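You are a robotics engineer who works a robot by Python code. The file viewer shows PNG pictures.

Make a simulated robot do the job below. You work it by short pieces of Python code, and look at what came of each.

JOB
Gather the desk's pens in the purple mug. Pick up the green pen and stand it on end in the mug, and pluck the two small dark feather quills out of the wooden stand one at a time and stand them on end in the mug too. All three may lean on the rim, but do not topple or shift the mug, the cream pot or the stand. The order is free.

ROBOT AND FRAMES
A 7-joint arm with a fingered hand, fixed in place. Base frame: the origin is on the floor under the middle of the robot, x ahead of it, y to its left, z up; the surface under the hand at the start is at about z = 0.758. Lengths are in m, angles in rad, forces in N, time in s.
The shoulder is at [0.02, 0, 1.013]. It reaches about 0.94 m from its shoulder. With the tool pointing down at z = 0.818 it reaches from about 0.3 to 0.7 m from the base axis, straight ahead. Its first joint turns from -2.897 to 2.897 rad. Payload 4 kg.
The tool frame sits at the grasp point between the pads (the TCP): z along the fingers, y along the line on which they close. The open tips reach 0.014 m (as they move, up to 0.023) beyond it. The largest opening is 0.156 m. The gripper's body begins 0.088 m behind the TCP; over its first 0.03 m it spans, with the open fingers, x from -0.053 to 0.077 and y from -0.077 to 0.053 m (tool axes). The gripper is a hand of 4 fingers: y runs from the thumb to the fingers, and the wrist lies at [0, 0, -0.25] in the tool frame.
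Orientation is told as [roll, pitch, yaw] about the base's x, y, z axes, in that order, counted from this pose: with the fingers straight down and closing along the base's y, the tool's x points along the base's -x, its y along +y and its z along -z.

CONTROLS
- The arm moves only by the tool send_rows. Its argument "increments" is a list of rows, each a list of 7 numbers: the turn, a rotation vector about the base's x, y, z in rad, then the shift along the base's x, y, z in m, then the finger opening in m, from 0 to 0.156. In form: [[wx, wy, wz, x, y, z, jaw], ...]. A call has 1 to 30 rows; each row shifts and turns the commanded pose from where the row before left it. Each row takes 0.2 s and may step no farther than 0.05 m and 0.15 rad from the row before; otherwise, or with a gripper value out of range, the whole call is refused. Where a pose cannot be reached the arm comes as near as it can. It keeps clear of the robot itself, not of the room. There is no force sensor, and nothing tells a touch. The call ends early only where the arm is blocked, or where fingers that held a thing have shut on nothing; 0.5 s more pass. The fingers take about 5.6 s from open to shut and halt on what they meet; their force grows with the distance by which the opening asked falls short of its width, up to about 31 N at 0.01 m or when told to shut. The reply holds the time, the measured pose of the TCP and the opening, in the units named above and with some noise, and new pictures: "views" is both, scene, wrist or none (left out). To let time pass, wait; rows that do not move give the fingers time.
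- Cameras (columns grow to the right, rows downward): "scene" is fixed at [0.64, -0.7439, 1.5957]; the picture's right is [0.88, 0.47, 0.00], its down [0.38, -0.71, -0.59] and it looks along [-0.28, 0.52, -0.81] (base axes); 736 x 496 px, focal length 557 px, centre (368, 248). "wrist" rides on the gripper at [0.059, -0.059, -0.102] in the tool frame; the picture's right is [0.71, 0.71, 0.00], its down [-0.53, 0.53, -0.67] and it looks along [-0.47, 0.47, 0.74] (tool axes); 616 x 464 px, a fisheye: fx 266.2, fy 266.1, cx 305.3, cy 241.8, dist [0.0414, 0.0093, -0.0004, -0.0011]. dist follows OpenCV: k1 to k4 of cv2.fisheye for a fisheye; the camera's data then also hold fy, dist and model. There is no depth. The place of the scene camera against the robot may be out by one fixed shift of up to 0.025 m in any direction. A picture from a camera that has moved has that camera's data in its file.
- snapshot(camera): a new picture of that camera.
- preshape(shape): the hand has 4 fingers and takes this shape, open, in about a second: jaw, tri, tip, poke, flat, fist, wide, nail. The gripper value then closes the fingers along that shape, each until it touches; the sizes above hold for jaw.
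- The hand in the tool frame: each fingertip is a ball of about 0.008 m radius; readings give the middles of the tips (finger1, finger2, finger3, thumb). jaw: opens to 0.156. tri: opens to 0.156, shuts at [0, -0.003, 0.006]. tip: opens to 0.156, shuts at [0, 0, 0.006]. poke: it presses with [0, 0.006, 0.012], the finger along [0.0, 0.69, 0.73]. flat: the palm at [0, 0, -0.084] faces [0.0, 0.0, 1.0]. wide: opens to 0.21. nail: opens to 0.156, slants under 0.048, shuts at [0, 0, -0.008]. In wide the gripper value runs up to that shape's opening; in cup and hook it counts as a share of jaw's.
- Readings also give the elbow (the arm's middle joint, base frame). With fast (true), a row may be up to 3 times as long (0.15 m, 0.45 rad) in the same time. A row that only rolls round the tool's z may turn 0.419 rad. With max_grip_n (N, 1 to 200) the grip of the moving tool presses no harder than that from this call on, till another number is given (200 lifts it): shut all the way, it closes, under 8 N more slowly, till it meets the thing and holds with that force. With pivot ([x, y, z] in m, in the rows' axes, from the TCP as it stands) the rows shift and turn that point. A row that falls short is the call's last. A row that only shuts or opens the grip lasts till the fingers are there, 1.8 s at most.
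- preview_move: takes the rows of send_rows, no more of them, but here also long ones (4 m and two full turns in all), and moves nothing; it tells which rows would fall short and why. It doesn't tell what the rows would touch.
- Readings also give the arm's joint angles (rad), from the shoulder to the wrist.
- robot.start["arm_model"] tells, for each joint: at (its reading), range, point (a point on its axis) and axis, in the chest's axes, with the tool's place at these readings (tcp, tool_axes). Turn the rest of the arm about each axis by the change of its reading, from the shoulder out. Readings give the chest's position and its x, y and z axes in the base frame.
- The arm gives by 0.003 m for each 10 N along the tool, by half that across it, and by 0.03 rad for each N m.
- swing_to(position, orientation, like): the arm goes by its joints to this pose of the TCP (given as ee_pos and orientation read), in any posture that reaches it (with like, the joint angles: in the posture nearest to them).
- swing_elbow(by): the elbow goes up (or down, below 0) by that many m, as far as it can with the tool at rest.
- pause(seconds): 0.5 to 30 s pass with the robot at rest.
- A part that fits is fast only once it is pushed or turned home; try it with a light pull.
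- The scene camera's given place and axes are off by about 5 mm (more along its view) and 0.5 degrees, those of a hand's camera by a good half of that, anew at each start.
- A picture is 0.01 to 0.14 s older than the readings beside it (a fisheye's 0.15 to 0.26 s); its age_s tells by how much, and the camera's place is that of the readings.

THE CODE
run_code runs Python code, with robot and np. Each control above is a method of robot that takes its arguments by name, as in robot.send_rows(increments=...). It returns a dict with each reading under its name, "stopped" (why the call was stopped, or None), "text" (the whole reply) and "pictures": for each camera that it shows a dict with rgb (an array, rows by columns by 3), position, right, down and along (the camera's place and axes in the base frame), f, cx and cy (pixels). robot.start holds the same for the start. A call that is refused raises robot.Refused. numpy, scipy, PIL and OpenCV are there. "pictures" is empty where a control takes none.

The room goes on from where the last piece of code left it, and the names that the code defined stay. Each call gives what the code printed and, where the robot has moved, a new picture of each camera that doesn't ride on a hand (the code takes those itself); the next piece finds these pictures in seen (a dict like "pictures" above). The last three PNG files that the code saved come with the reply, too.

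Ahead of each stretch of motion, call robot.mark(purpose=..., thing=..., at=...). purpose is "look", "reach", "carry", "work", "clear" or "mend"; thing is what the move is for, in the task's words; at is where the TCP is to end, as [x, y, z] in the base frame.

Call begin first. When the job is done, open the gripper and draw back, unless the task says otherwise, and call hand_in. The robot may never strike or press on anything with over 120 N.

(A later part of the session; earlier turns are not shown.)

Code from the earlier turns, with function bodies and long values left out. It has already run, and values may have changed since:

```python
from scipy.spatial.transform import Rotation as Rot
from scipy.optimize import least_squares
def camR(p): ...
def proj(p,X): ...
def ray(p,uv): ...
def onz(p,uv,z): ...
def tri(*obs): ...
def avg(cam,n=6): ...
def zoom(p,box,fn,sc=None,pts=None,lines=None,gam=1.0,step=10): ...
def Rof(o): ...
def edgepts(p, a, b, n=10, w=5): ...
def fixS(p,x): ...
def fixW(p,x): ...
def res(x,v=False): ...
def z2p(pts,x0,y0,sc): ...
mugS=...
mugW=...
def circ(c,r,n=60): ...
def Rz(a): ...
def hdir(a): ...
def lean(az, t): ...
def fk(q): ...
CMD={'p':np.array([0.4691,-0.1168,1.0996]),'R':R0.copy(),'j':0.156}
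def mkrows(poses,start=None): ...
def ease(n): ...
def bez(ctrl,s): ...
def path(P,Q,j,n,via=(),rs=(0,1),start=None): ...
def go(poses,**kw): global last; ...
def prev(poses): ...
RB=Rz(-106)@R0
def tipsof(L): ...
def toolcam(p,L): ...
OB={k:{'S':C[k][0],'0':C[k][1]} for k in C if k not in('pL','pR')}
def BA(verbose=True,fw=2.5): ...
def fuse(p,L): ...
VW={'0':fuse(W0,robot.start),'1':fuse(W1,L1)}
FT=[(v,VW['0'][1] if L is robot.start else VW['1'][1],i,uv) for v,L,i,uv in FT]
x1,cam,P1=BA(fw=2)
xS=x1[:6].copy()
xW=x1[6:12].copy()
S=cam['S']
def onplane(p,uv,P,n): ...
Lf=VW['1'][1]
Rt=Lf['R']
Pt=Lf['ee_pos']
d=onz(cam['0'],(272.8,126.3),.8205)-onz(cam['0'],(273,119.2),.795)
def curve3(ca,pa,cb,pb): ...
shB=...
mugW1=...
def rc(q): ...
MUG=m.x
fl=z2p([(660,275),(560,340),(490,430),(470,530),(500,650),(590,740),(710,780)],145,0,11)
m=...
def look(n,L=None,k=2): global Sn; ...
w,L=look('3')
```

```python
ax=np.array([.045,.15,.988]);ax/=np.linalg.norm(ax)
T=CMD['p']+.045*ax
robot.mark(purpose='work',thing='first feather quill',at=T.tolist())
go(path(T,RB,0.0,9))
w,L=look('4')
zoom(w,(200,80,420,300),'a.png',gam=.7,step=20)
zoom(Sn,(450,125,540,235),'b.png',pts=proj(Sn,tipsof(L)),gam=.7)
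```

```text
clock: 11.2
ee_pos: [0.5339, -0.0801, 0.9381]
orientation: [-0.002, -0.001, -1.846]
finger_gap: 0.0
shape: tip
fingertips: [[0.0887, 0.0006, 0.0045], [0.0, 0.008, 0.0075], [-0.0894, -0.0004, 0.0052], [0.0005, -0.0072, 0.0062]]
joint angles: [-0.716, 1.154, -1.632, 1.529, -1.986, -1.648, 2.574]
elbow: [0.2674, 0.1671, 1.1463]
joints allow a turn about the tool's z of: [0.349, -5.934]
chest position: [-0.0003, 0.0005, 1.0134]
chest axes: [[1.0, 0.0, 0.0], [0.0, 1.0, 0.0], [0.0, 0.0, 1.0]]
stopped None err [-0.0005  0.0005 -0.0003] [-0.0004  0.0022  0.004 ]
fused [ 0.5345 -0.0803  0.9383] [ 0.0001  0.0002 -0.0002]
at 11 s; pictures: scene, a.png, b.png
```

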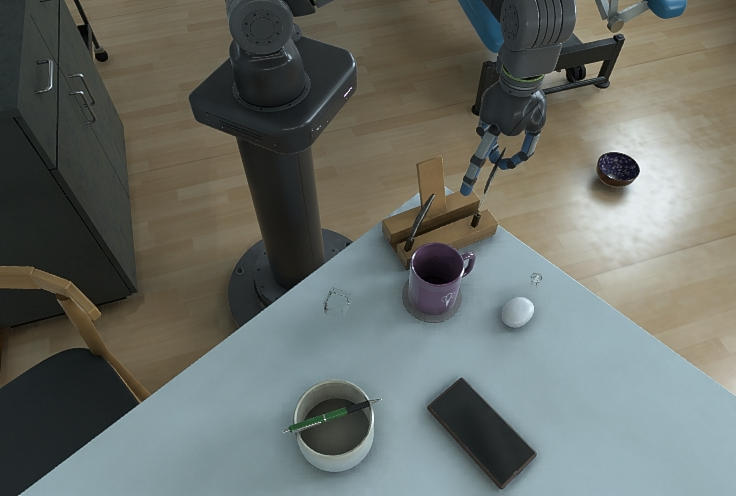

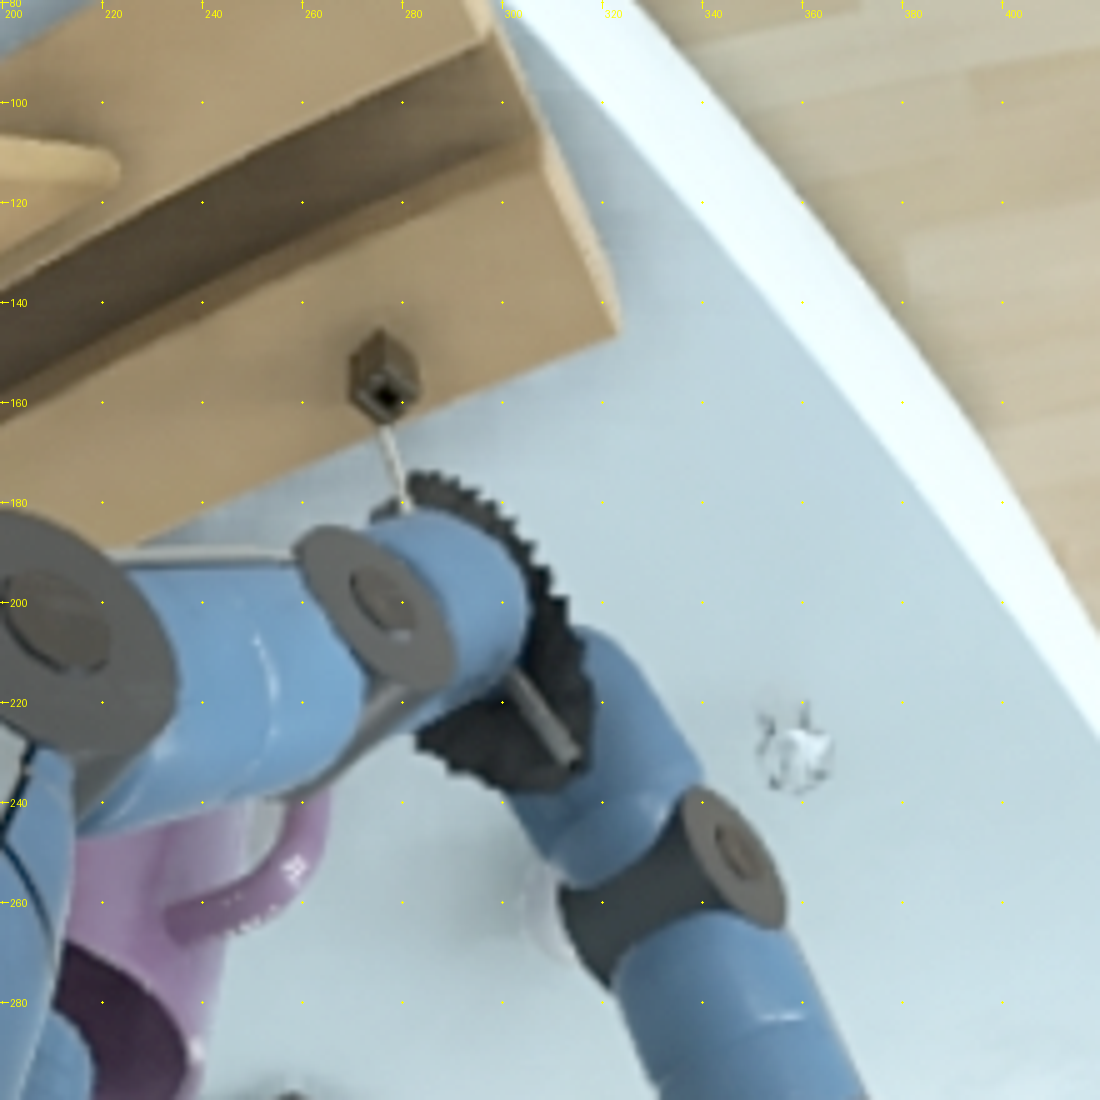

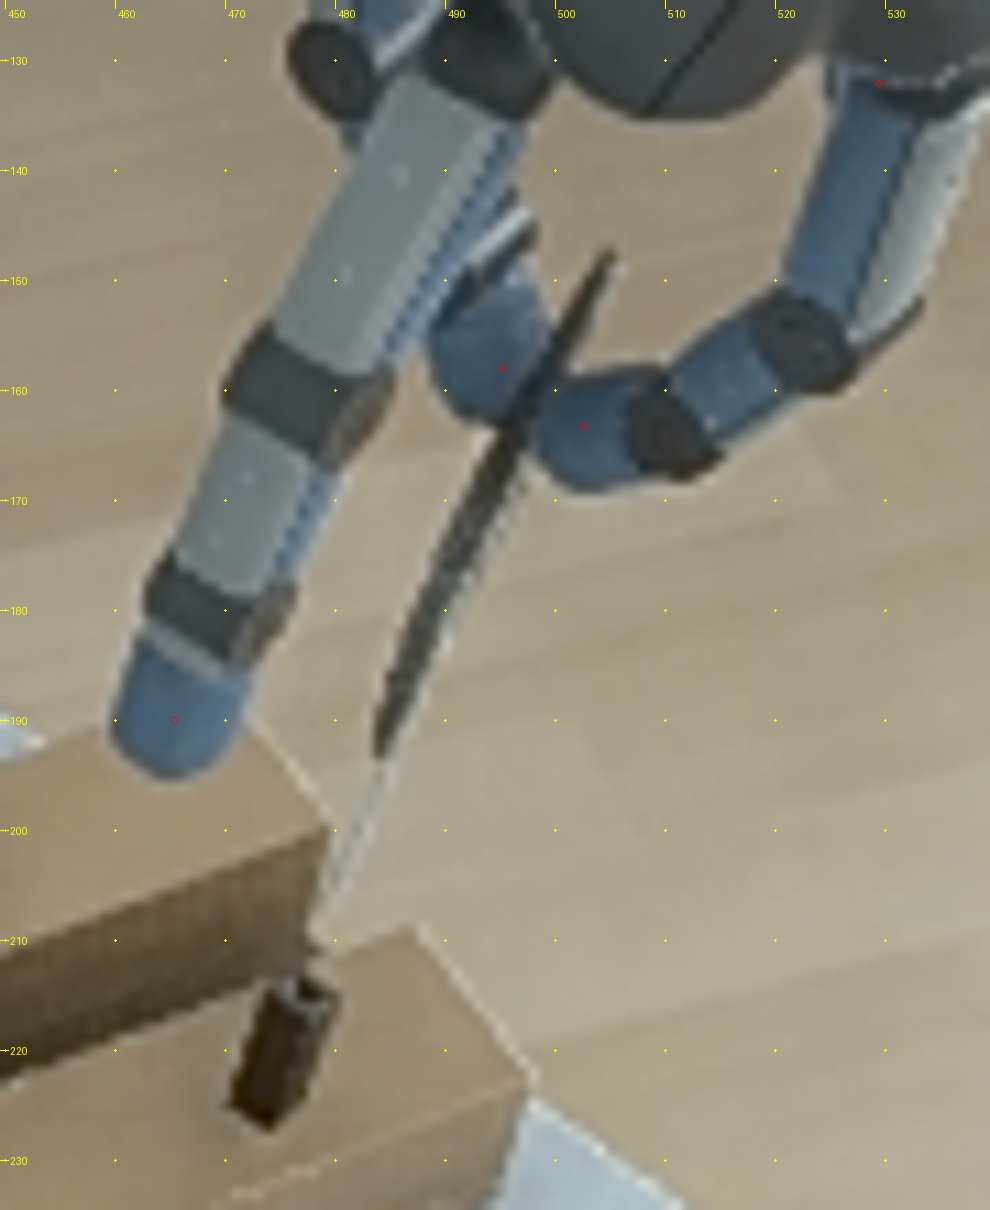

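```python
w,L=look('4',k=6)
zoom(w,(262,140,298,186),'a.png',gam=.7,step=5)
zoom(Sn,(465,185,495,230),'b.png',gam=.7,step=5)
for s_,w_ in(((478,209),(276.3,164.5)),((505,147.3),(314.3,232.5))):
    X,e=tri((Sn,s_),(w,w_));print(X,e,L['R'].T@(X-L['ee_pos']))
```

```text
fused [ 0.5345 -0.0803  0.9383] [ 0.0001  0.0002 -0.0002]
[ 0.5268 -0.1094  0.8345] [0.0009, 0.0009] [-0.0302  0.0008  0.1038]
[ 0.5379 -0.0719  0.9555] [0.0002, 0.0002] [ 0.009   0.0009 -0.0172]
at 11 s; pictures: a.png, b.png
```

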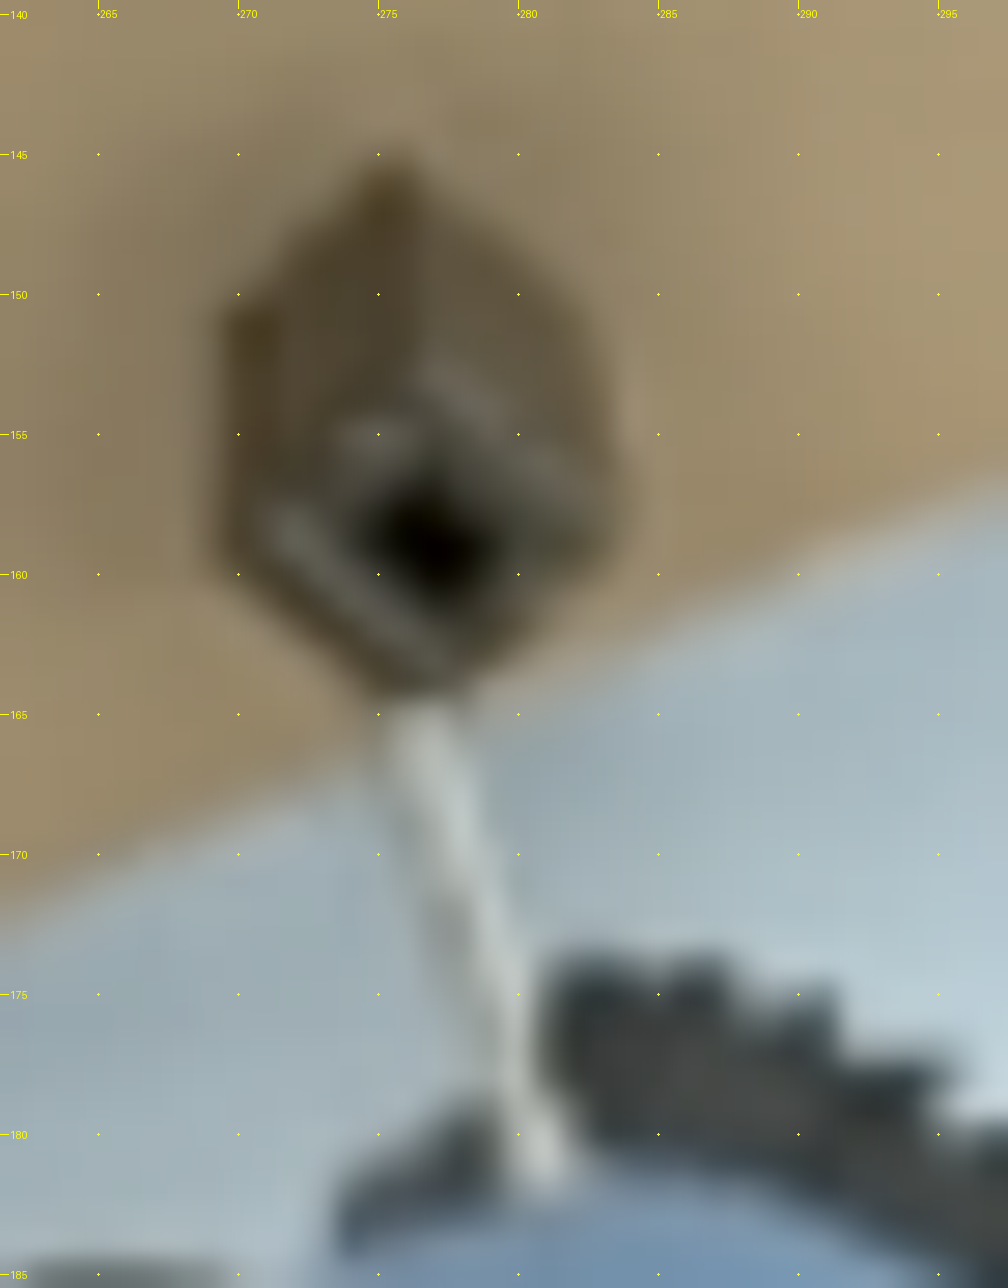

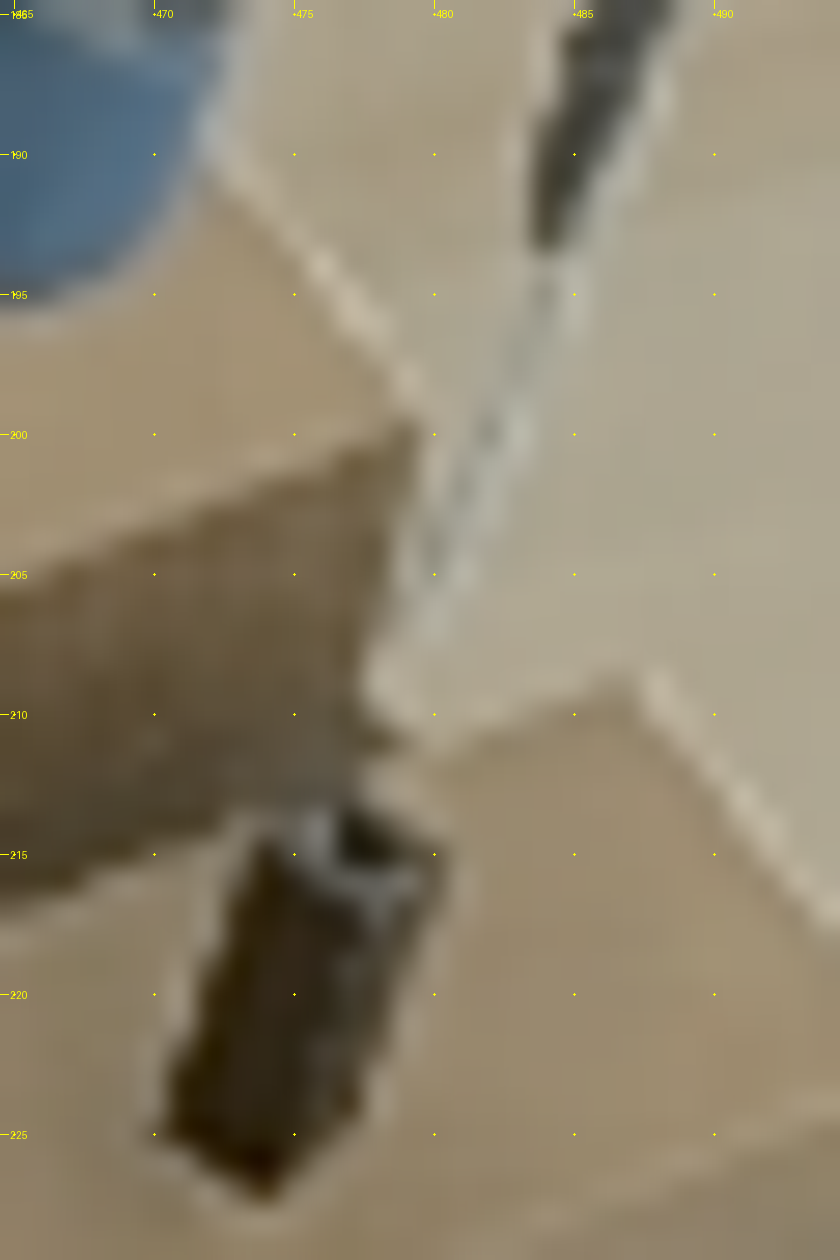

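```python
def align(a,b):
    a=a/np.linalg.norm(a);b=b/np.linalg.norm(b);c=np.cross(a,b)
    return Rot.from_rotvec(c/np.linalg.norm(c)*np.arctan2(np.linalg.norm(c),a@b)).as_matrix()
MC=np.array([MUG[0],MUG[1],0.768])
footB=np.array([-.0305,.001,.105])
RpB=align(-RB@footB,lean(128,9)@[0,0,1.])@RB
FB=MC+.003*hdir(128)+[0,0,.0015];PpB=FB-RpB@footB;print(PpB,RpB[:,2])
up=PpB+[0,0,.108]
ps=path(up,RpB,0.0,15,via=[CMD['p']+[.002,.005,.075],up+[.006,.035,.035]],rs=(.1,.95))
for P,Q,_ in ps:
    f=P+Q@footB;print(f,np.linalg.norm(f[:2]-MC[:2]).round(3))
assert all((P+Q@footB)[2]>.872 or np.linalg.norm((P+Q@footB)[:2]-MC[:2])>.11 for P,Q,_ in ps)
prev(ps+[(PpB,RpB,0.)])
robot.mark(purpose='carry',thing='first feather quill',at=PpB.tolist())
go(ps)
w,L=look('5')
zoom(w,(0,0,616,464),'a.png',pts=proj(w,[L['ee_pos']+L['R']@footB,FB,P1['Atip'],P1['Asock']]),lines=[proj(w,circ(MUG,MUG[3]))],gam=.7,step=50)
zoom(Sn,(380,130,520,320),'b.png',pts=proj(Sn,[L['ee_pos']+L['R']@footB]),gam=.7)
```

```text
[ 0.4995 -0.2496  0.8775] [ 0.1571  0.1517 -0.9759]
[ 0.5271 -0.11    0.8392] 0.156
[ 0.5269 -0.1111  0.8482] 0.155
[ 0.5268 -0.1143  0.8588] 0.152
[ 0.5268 -0.1204  0.8696] 0.146
[ 0.526  -0.1307  0.8797] 0.135
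[ 0.5244 -0.1451  0.8881] 0.121
[ 0.5222 -0.1627  0.8941] 0.103
[ 0.5197 -0.182   0.8975] 0.084
[ 0.5171 -0.2015  0.8982] 0.064
[ 0.5147 -0.2196  0.8967] 0.046
[ 0.5129 -0.2348  0.8933] 0.031
[ 0.5118 -0.2466  0.8889] 0.019
[ 0.5112 -0.2547  0.8842] 0.011
[ 0.5105 -0.2601  0.8802] 0.005
[ 0.51   -0.2631  0.8775] 0.003
every row is in reach
fingertips at the last pose, as now bent (base frame): [[0.521, -0.164, 0.889], [0.509, -0.251, 0.872], [0.481, -0.334, 0.856], [0.494, -0.247, 0.871]]
clock: 14.7
ee_pos: [0.4985, -0.2503, 0.9852]
orientation: [0.113, 0.183, -1.806]
finger_gap: 0.0
shape: tip
fingertips: [[0.0887, 0.0006, 0.0045], [0.0, 0.008, 0.0075], [-0.0894, -0.0004, 0.0052], [0.0005, -0.0072, 0.0062]]
joint angles: [-0.264, 0.993, -1.546, 1.433, -1.944, -1.705, 2.227]
elbow: [0.2948, 0.0326, 1.1899]
joints allow a turn about the tool's z of: [0.698, -5.585]
chest position: [-0.0003, 0.0005, 1.0134]
chest axes: [[1.0, 0.0, 0.0], [0.0, 1.0, 0.0], [0.0, 0.0, 1.0]]
stopped None err [-0.001  -0.0007 -0.0003] [-0.0021  0.0056 -0.001 ]
fused [ 0.4997 -0.2502  0.9859] [ 0.0002 -0.0006  0.0004]
at 15 s; pictures: scene, a.png, b.png
```

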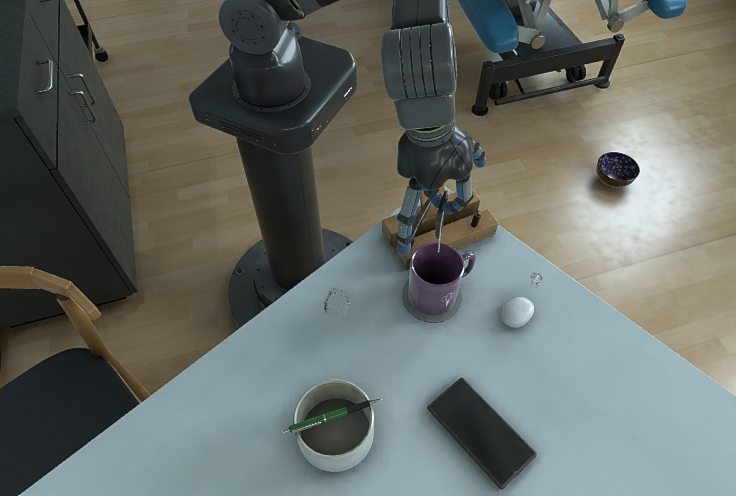

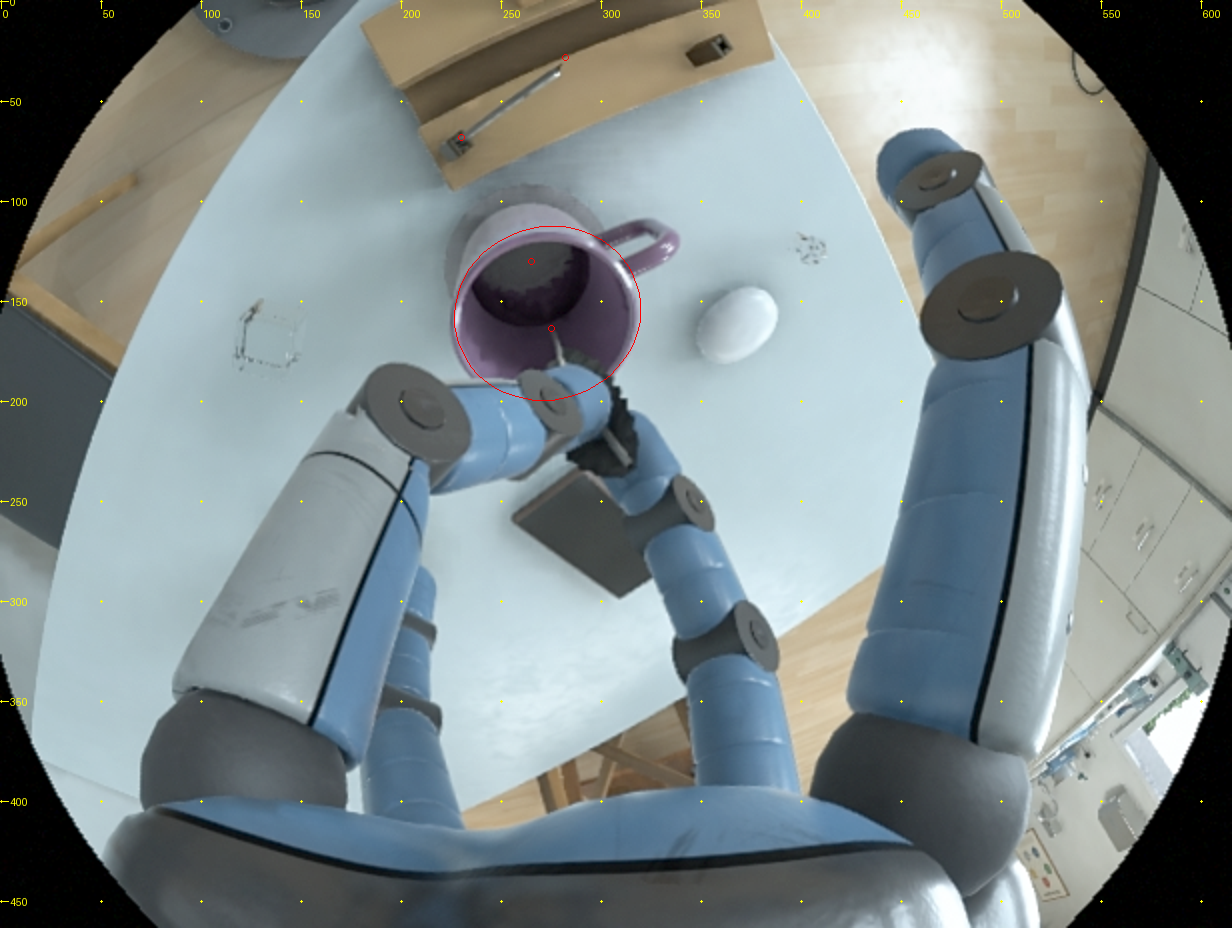

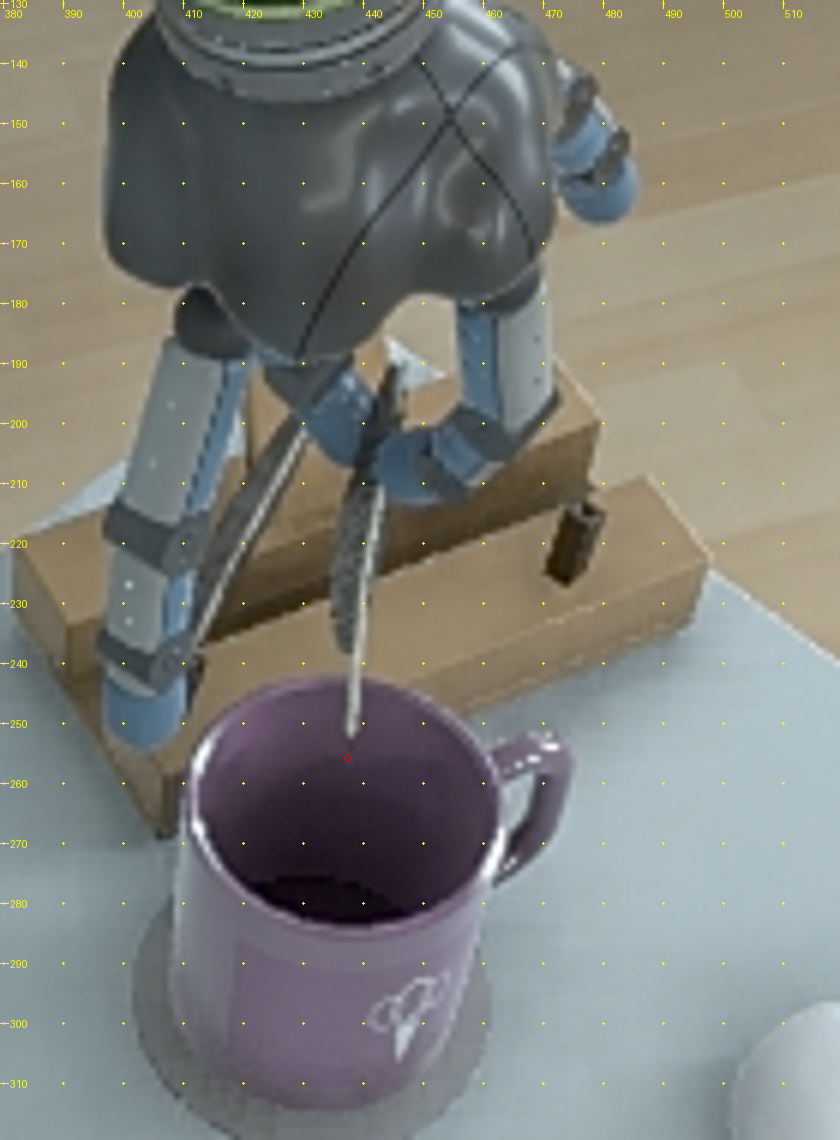

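```python
w,L=look('5',k=6)
zoom(w,(170,0,400,110),'a.png',gam=.7)
zoom(w,(215,95,345,205),'b.png',gam=.7)
zoom(Sn,(420,185,460,265),'c.png',gam=.7,step=5)
```

```text
fused [ 0.4997 -0.2502  0.9859] [ 0.0002 -0.0006  0.0004]
at 15 s; pictures: a.png, b.png, c.png
```

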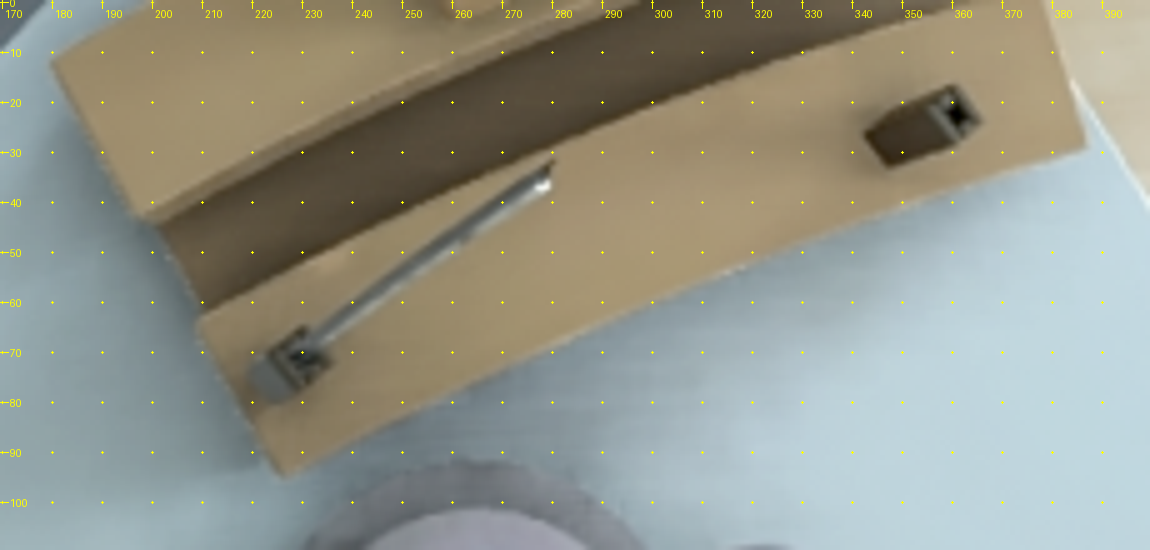

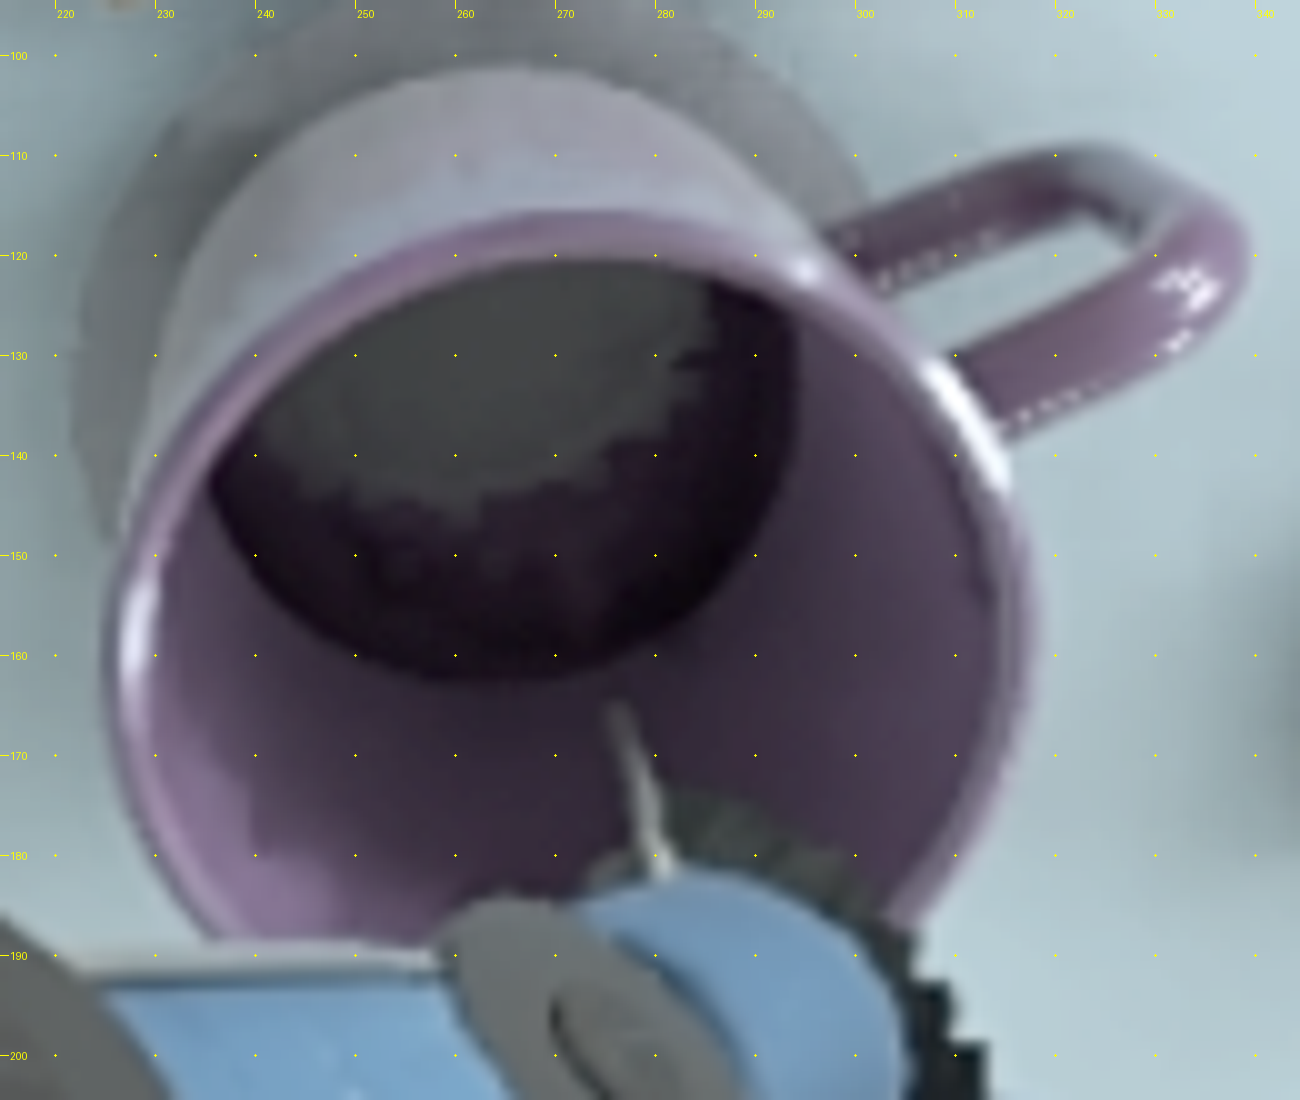

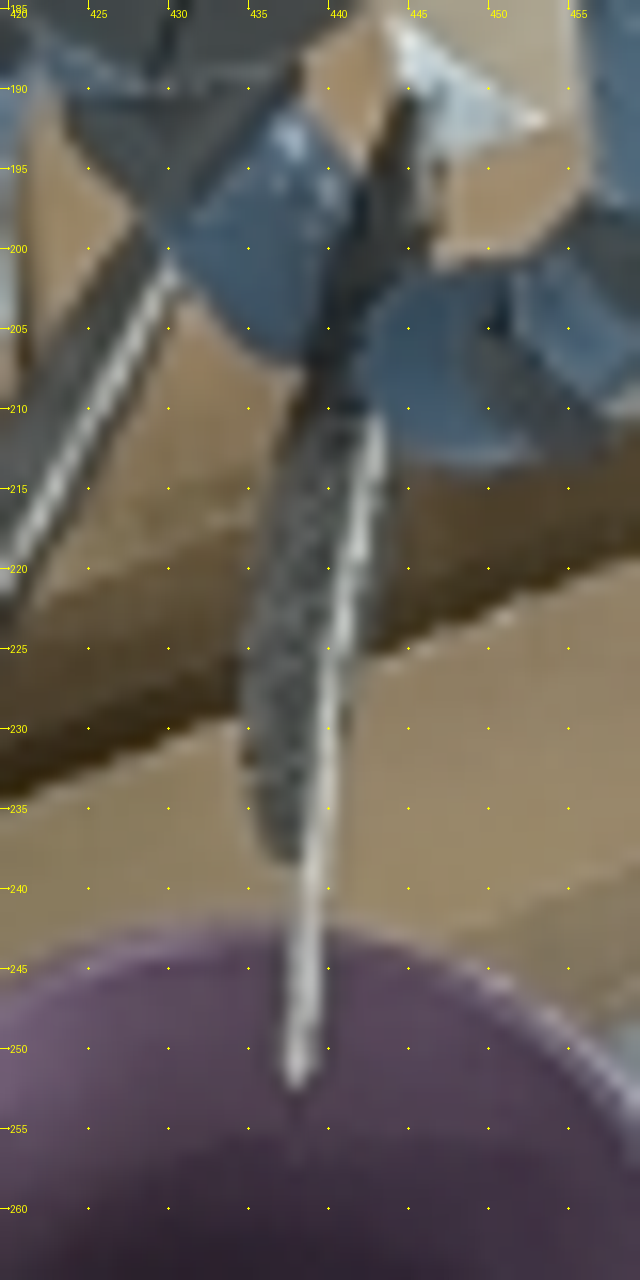

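```python
for k,v in {'bLB':(179.5,12),'bLF':(196.5,42.5),'fLF':(225.5,94.8),'fRF':(386.7,29),'Asock':(229.3,71),'Bsock':(360.5,22.3),'egg':(367.7,161.6)}.items(): OB[k]['5']=v
OB['Bsock']['4']=(276.7,158.6);OB['fRF']['4']=(323,146.5);OB['fRF']['2']=(332.6,159);OB['Bsock']['S']=(477.2,214.6)
OB['Btip']['S']=(496.8,168.2)
FT+=[('S',VW['2'][1],1,(499.8,186.2)),('S',VW['2'][1],3,(483,175.3)),('S',VW['4'][1],2,(465.4,190)),('S',VW['5'][1],2,(403.3,247.7)),('S',VW['5'][1],0,(480,161)),('2',VW['2'][1],1,(321.5,231)),('2',VW['2'][1],3,(271,189))]
VWall=dict(VW);VW={k:VW[k] for k in '01245'}
x2,cam2,P2=BA(fw=2);cam.update(cam2);xS=x2[:6].copy();xW=x2[6:12].copy();S=cam['S']
w=cam['5'];L=VW['5'][1]
for s_,w_ in(((438,252.6),(276,164.6)),((445.3,190),(314.3,232.5))):
    X,e=tri((S,s_),(w,w_));print(X,e,L['R'].T@(X-L['ee_pos']))
mugW5=z2p([(580,207),(420,240),(280,322),(160,465),(102,650),(125,800),(205,935),(920,925),(1010,780),(1043,620),(1015,470),(890,305),(750,232)],215,95,10)
def rc(q): return np.concatenate([[np.linalg.norm(onz(c,u,q[2])[:2]-q[:2])-q[3] for u in U] for c,U in((S,mugS),(cam['0'],mugW),(cam['1'],mugW1),(w,mugW5))])
m=least_squares(rc,MUG);print(m.x,np.abs(m.fun).max());MUG=m.x
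fl5=z2p([(210,490),(270,595),(380,665),(510,684),(640,650),(750,550),(795,420),(797,330)],215,95,10)
m=least_squares(lambda q:np.concatenate([[np.linalg.norm(onz(c,u,q[0])[:2]-MUG[:2])-q[1] for u in U] for c,U in((cam['0'],fl),(w,fl5),(S,[(432,275.7),(440,277.5)]))]),[.77,.035]);print('floor',m.x,m.fun)
```

```text
[ 0.0038 -0.0115 -0.0036 -0.012  -0.0007 -0.0103  0.0034  0.0045  0.009
 -0.0028  0.0027  0.0045  0.755 ] 23.60172720760831
Atip [ 0.4614 -0.1729  0.9067] [ 1.5 -0.1  0.2 -0.8]
Asock [ 0.4433 -0.2135  0.8182] [-0.   0.1 -0.3  0.1 -0.1 -0.2]
Btip [ 0.5353 -0.078   0.912 ] [ 1.1 -0.9 -1.  -0.5 -0.2 -0.4]
Bsock [ 0.5268 -0.1107  0.8186] [-0.2  0.1 -0.3  1.5 -0.5  0.  -0.2 -0.1]
fRF [ 0.5633 -0.0891  0.7926] [-0.4 -0.1 -0.1 -0.2  0.  -0.6  0.   0.1  0.   0.1  0.2  0.4]
fRB [ 0.5344 -0.0672  0.7933] [-0.2 -0.4 -0.6 -0.4  0.2 -0.2]
bRB [ 0.4851 -0.0293  0.7929] [-0.1  0.4 -0.3  0.7 -0.3 -0.2]
bLB [ 0.3713 -0.1795  0.7904] [-0.2  0.6 -0.  -0.1 -0.   0.3  0.1 -0.6]
bLF [ 0.401  -0.2016  0.7934] [ 0.1 -0.1  0.3 -0.6  0.4  0.1]
fLF [ 0.4499 -0.2385  0.7939] [ 0.2  0.1 -0.4 -0.6  0.2 -0.4]
ph1 [ 0.6133 -0.3886  0.768 ] [-0.1  0.2  0.8  0.1  0.   0.8]
ph2 [ 0.5876 -0.4519  0.7683] [-0.3  0.3  0.7  0.8 -0.5  0.6]
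ph3 [ 0.7214 -0.5094  0.7676] [-0.3 -0.1 -0.2 -0.   0.5 -0.1]
ph4 [ 0.7485 -0.4452  0.7692] [-0.7 -0.  -0.3 -0.1  1.4  0. ]
egg [ 0.6538 -0.236   0.7692] [-0.   0.   0.5 -0.   0.1  0.4]
bowl [0.8038 1.0005 0.0462] [-0.2  0.3  0.1  0.6]
ft  [ 0.1 -0.2 -0.2 -0.2 -0.6 -0.2 -0.2  0.1  1.1  1.4  0.2 -0.3  0.6 -0.5
 -0.2  1.2 -0.1 -0.8  0.3  0.4  0.4  0.1 -0.5  1.1 -0.2 -0.3  0.1 -0.5
  0.6  1.1 -0.1 -0.7  0.1  0.3  0.2 -0.5  0.4  0.6 -0.8  1.1  0.1 -0.6
 -0.4 -0.1]
el  [ 0.2  0.  -0.3 -0.1 -0.3 -0.1  0.5  0.1]
er  [ 0.1 -0.  -0.3 -0.2  0.5  0.1  0.1 -0.4  0.1]
pr  [ 0.3 -0.8 -0.2 -1.3 -0.1 -1.1  0.7  0.9  1.8 -0.3  0.3  0.6 -0.6]
pv  [ 0.5  0.2  0.2 -0.1 -0.1 -0.7  0.3 -0.3  0.  -0.4 -0.1  1.3  0.1 -0.1
  0.  -0.1 -0.2  0.  -0.3 -0.1  0.  -0.1  0.2 -0.1  0.   1.  -0.2  0.7
 -0.1 -0.3]
[ 0.5092 -0.2617  0.8807] [0.0003, 0.0003] [-0.028   0.0002  0.1025]
[ 0.4997 -0.2434  1.0042] [0.0004, 0.0004] [ 0.0098  0.0003 -0.0168]
[ 0.5118 -0.2665  0.8589  0.0424] 0.0011299538374340973
floor [0.7668 0.0369] [-0.0002 -0.0007  0.0007  0.0009  0.0006 -0.0006 -0.0008 -0.0001  0.0005
  0.0004  0.0006  0.0009  0.0004 -0.0006 -0.0002 -0.0009 -0.0009]
at 15 s; pictures: none, as the robot has not moved
```

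```python
MC=np.array([MUG[0],MUG[1],0.7668])
def fingers(gap,side=(.089,.005)):
    t=gap/2+.008;out=[]
    for s in(1,-1):
        out.append([(0,s*t,.0065),(0,s*(t+.0145),-.014),(0,s*(t*.7+.035),-.042),(0,s*.04,-.09)])
    for s in(1,-1):
        for a,b in((.089,.005),(.114,-.011)): out.append([(s*a,0,b),(s*(a*.65+.003),0,-.05),(s*.04,0,-.09)])
    return [np.concatenate([np.linspace(c[i],c[i+1],12) for i in range(len(c)-1)]) for c in out]
def clear(P,R,gap,obst):
    return np.round([np.min(np.linalg.norm((P+f@R.T)[:,None]-obst[None],axis=2))-.009 for f in fingers(gap)],4)
rim=np.r_[circ(MUG,.0385,90),circ(MUG,.042,90)]
qA=np.linspace(P2['Asock'],P2['Atip'],20)
T=np.array([.5062,-.2526,CMD['p'][2]-.1127]);print(T)
print(clear(T,RpB,.014,rim),clear(T,RpB,.014,qA))
robot.mark(purpose='carry',thing='first feather quill',at=T.tolist())
go(path(T,RpB,0.0,12,via=[T+[0,0,.05]]))
w,L=look('6')
zoom(w,(180,80,420,300),'a.png',lines=[proj(w,circ(MUG,MUG[3]))],gam=.6,step=20)
zoom(Sn,(380,180,500,320),'b.png',gam=.7)
```

```text
[ 0.5062 -0.2526  0.8728]
[0.0165 0.0041 0.0534 0.0756 0.0206 0.044 ] [0.084  0.0535 0.0502 0.0531 0.1259 0.132 ]
clock: 17.5
ee_pos: [0.5073, -0.2524, 0.8734]
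orientation: [0.113, 0.181, -1.808]
finger_gap: 0.0
shape: tip
fingertips: [[0.0887, 0.0006, 0.0045], [0.0, 0.008, 0.0075], [-0.0894, -0.0004, 0.0052], [0.0005, -0.0072, 0.0062]]
joint angles: [-0.26, 1.114, -1.408, 1.555, -1.84, -1.524, 2.145]
elbow: [0.313, 0.0392, 1.1517]
joints allow a turn about the tool's z of: [0.873, -5.411]
chest position: [-0.0003, 0.0005, 1.0134]
chest axes: [[1.0, 0.0, 0.0], [0.0, 1.0, 0.0], [0.0, 0.0, 1.0]]
stopped None err [0.0011 0.0002 0.0006] [-0.004   0.0061 -0.003 ]
fused [ 0.5073 -0.2523  0.8731] [0.0011 0.0003 0.0003]
at 18 s; pictures: scene, a.png, b.png
```

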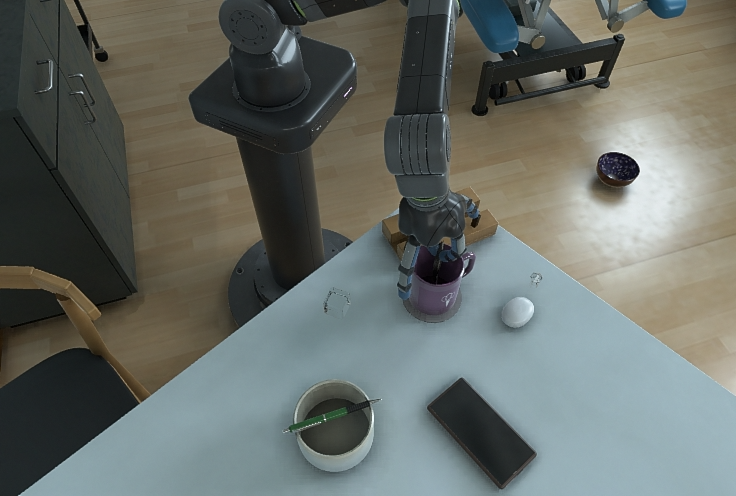

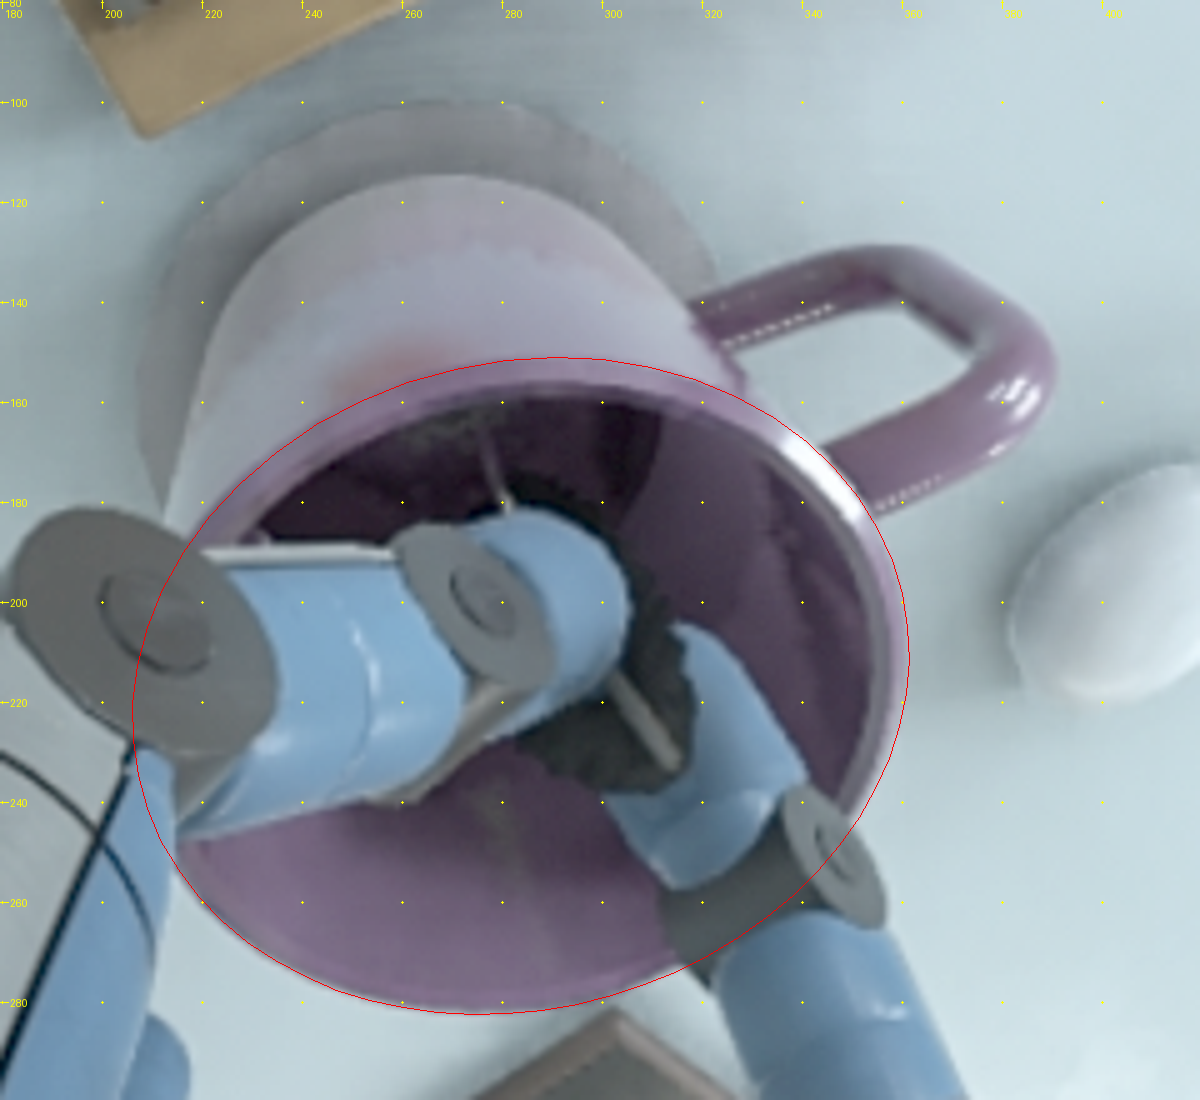

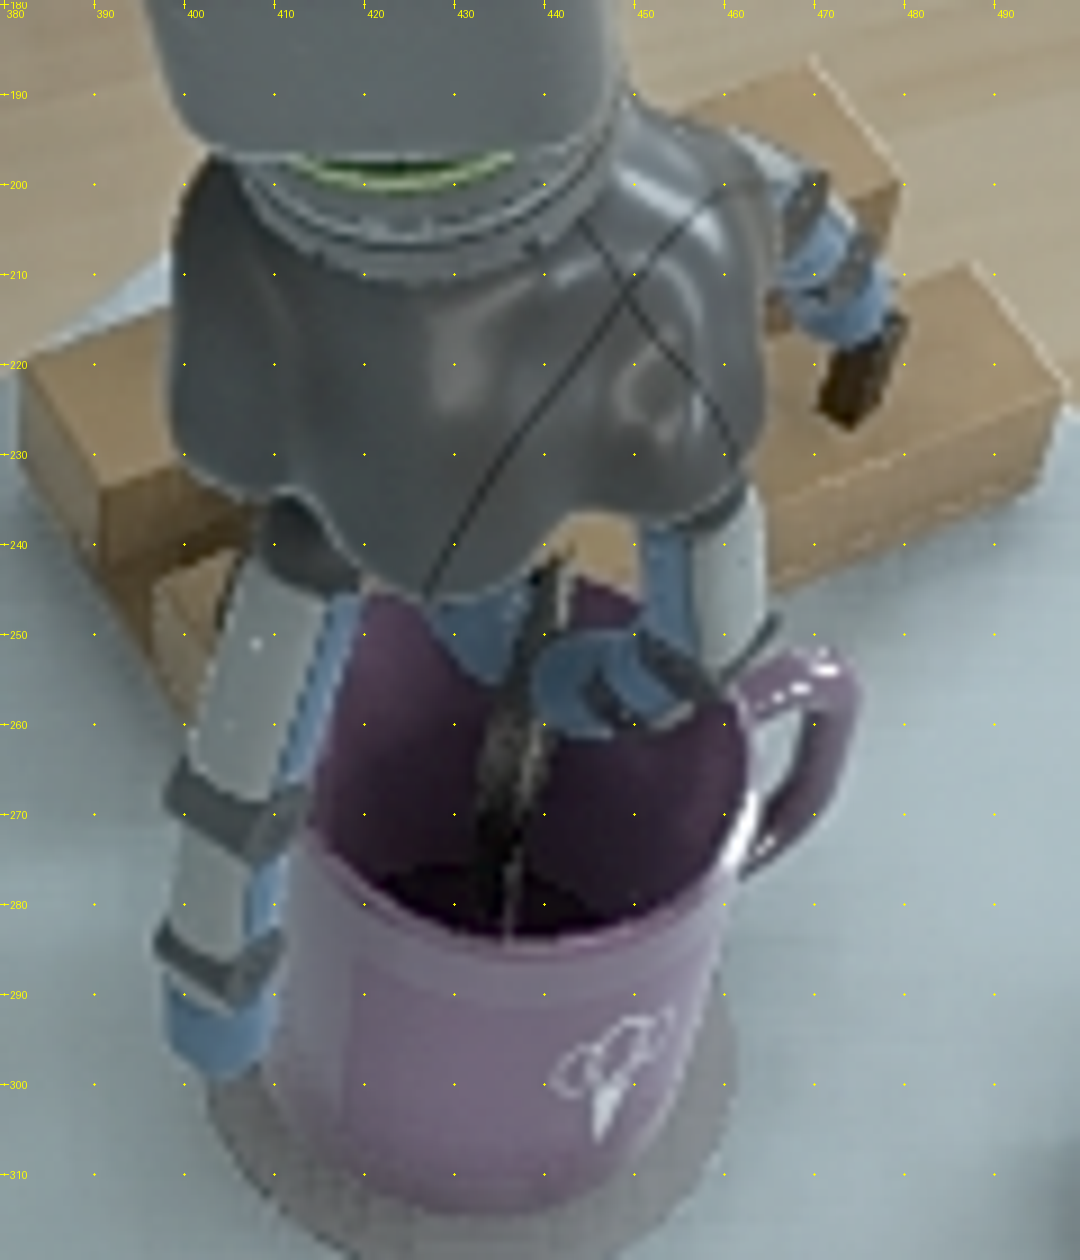

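```python
robot.mark(purpose='clear',thing='first feather quill',at=(CMD['p']+[0,0,.06]).tolist())
go([(CMD['p'],CMD['R'],0.014)])
w,L=look('7')
zoom(w,(180,80,420,300),'a.png',lines=[proj(w,circ(MUG,MUG[3]))],gam=.6,step=20)
zoom(Sn,(380,180,500,320),'b.png',gam=.7)
o,d1=ray(cam['5'],(231,69));_,d2=ray(cam['5'],(279.5,34.5));nA=np.cross(d1,d2);nA/=np.linalg.norm(nA);print('nA',nA,np.degrees(np.arctan2(nA[1],nA[0])))
shA=np.array([onplane(S,u,o,nA) for u in[(411,238.5),(414,231.5),(418,223.3),(422.8,215),(427,207),(431,199.5),(433.6,194.5)]]);print(shA)
print(tri((S,(433.7,193.3)),(cam['0'],(266.8,71)),(cam['5'],(279.5,34.8))))
zoom(cam['0'],(245,20,290,80),'c.png',gam=.6,pts=proj(cam['0'],shA))
```

```text
clock: 19.2
ee_pos: [0.5073, -0.2523, 0.8732]
orientation: [0.113, 0.181, -1.806]
finger_gap: 0.0142
shape: tip
fingertips: [[0.1108, -0.0007, -0.0078], [0.0002, 0.0147, 0.0051], [-0.1113, 0.0, -0.0075], [-0.0002, -0.0149, 0.0056]]
joint angles: [-0.26, 1.114, -1.407, 1.555, -1.84, -1.524, 2.145]
elbow: [0.3124, 0.0407, 1.1501]
joints allow a turn about the tool's z of: [0.873, -5.411]
chest position: [-0.0003, 0.0005, 1.0134]
chest axes: [[1.0, 0.0, 0.0], [0.0, 1.0, 0.0], [0.0, 0.0, 1.0]]
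stopped None err [0.0011 0.0003 0.0004] [-0.004   0.0061 -0.001 ]
fused [ 0.5074 -0.2521  0.8729] [0.0012 0.0005 0.0001]
nA [ 0.8939 -0.4482  0.0028] -26.630578103682307
[[ 0.4437 -0.2118  0.8178]
 [ 0.4461 -0.2069  0.8335]
 [ 0.4494 -0.2003  0.8506]
 [ 0.4534 -0.1922  0.8662]
 [ 0.4567 -0.1855  0.8816]
 [ 0.4598 -0.1792  0.8957]
 [ 0.4618 -0.1752  0.9051]]
(array([ 0.4619, -0.1743,  0.907 ]), [0.0004, 0.0009, 0.0008])
at 19 s; pictures: scene, a.png, b.png, c.png
```

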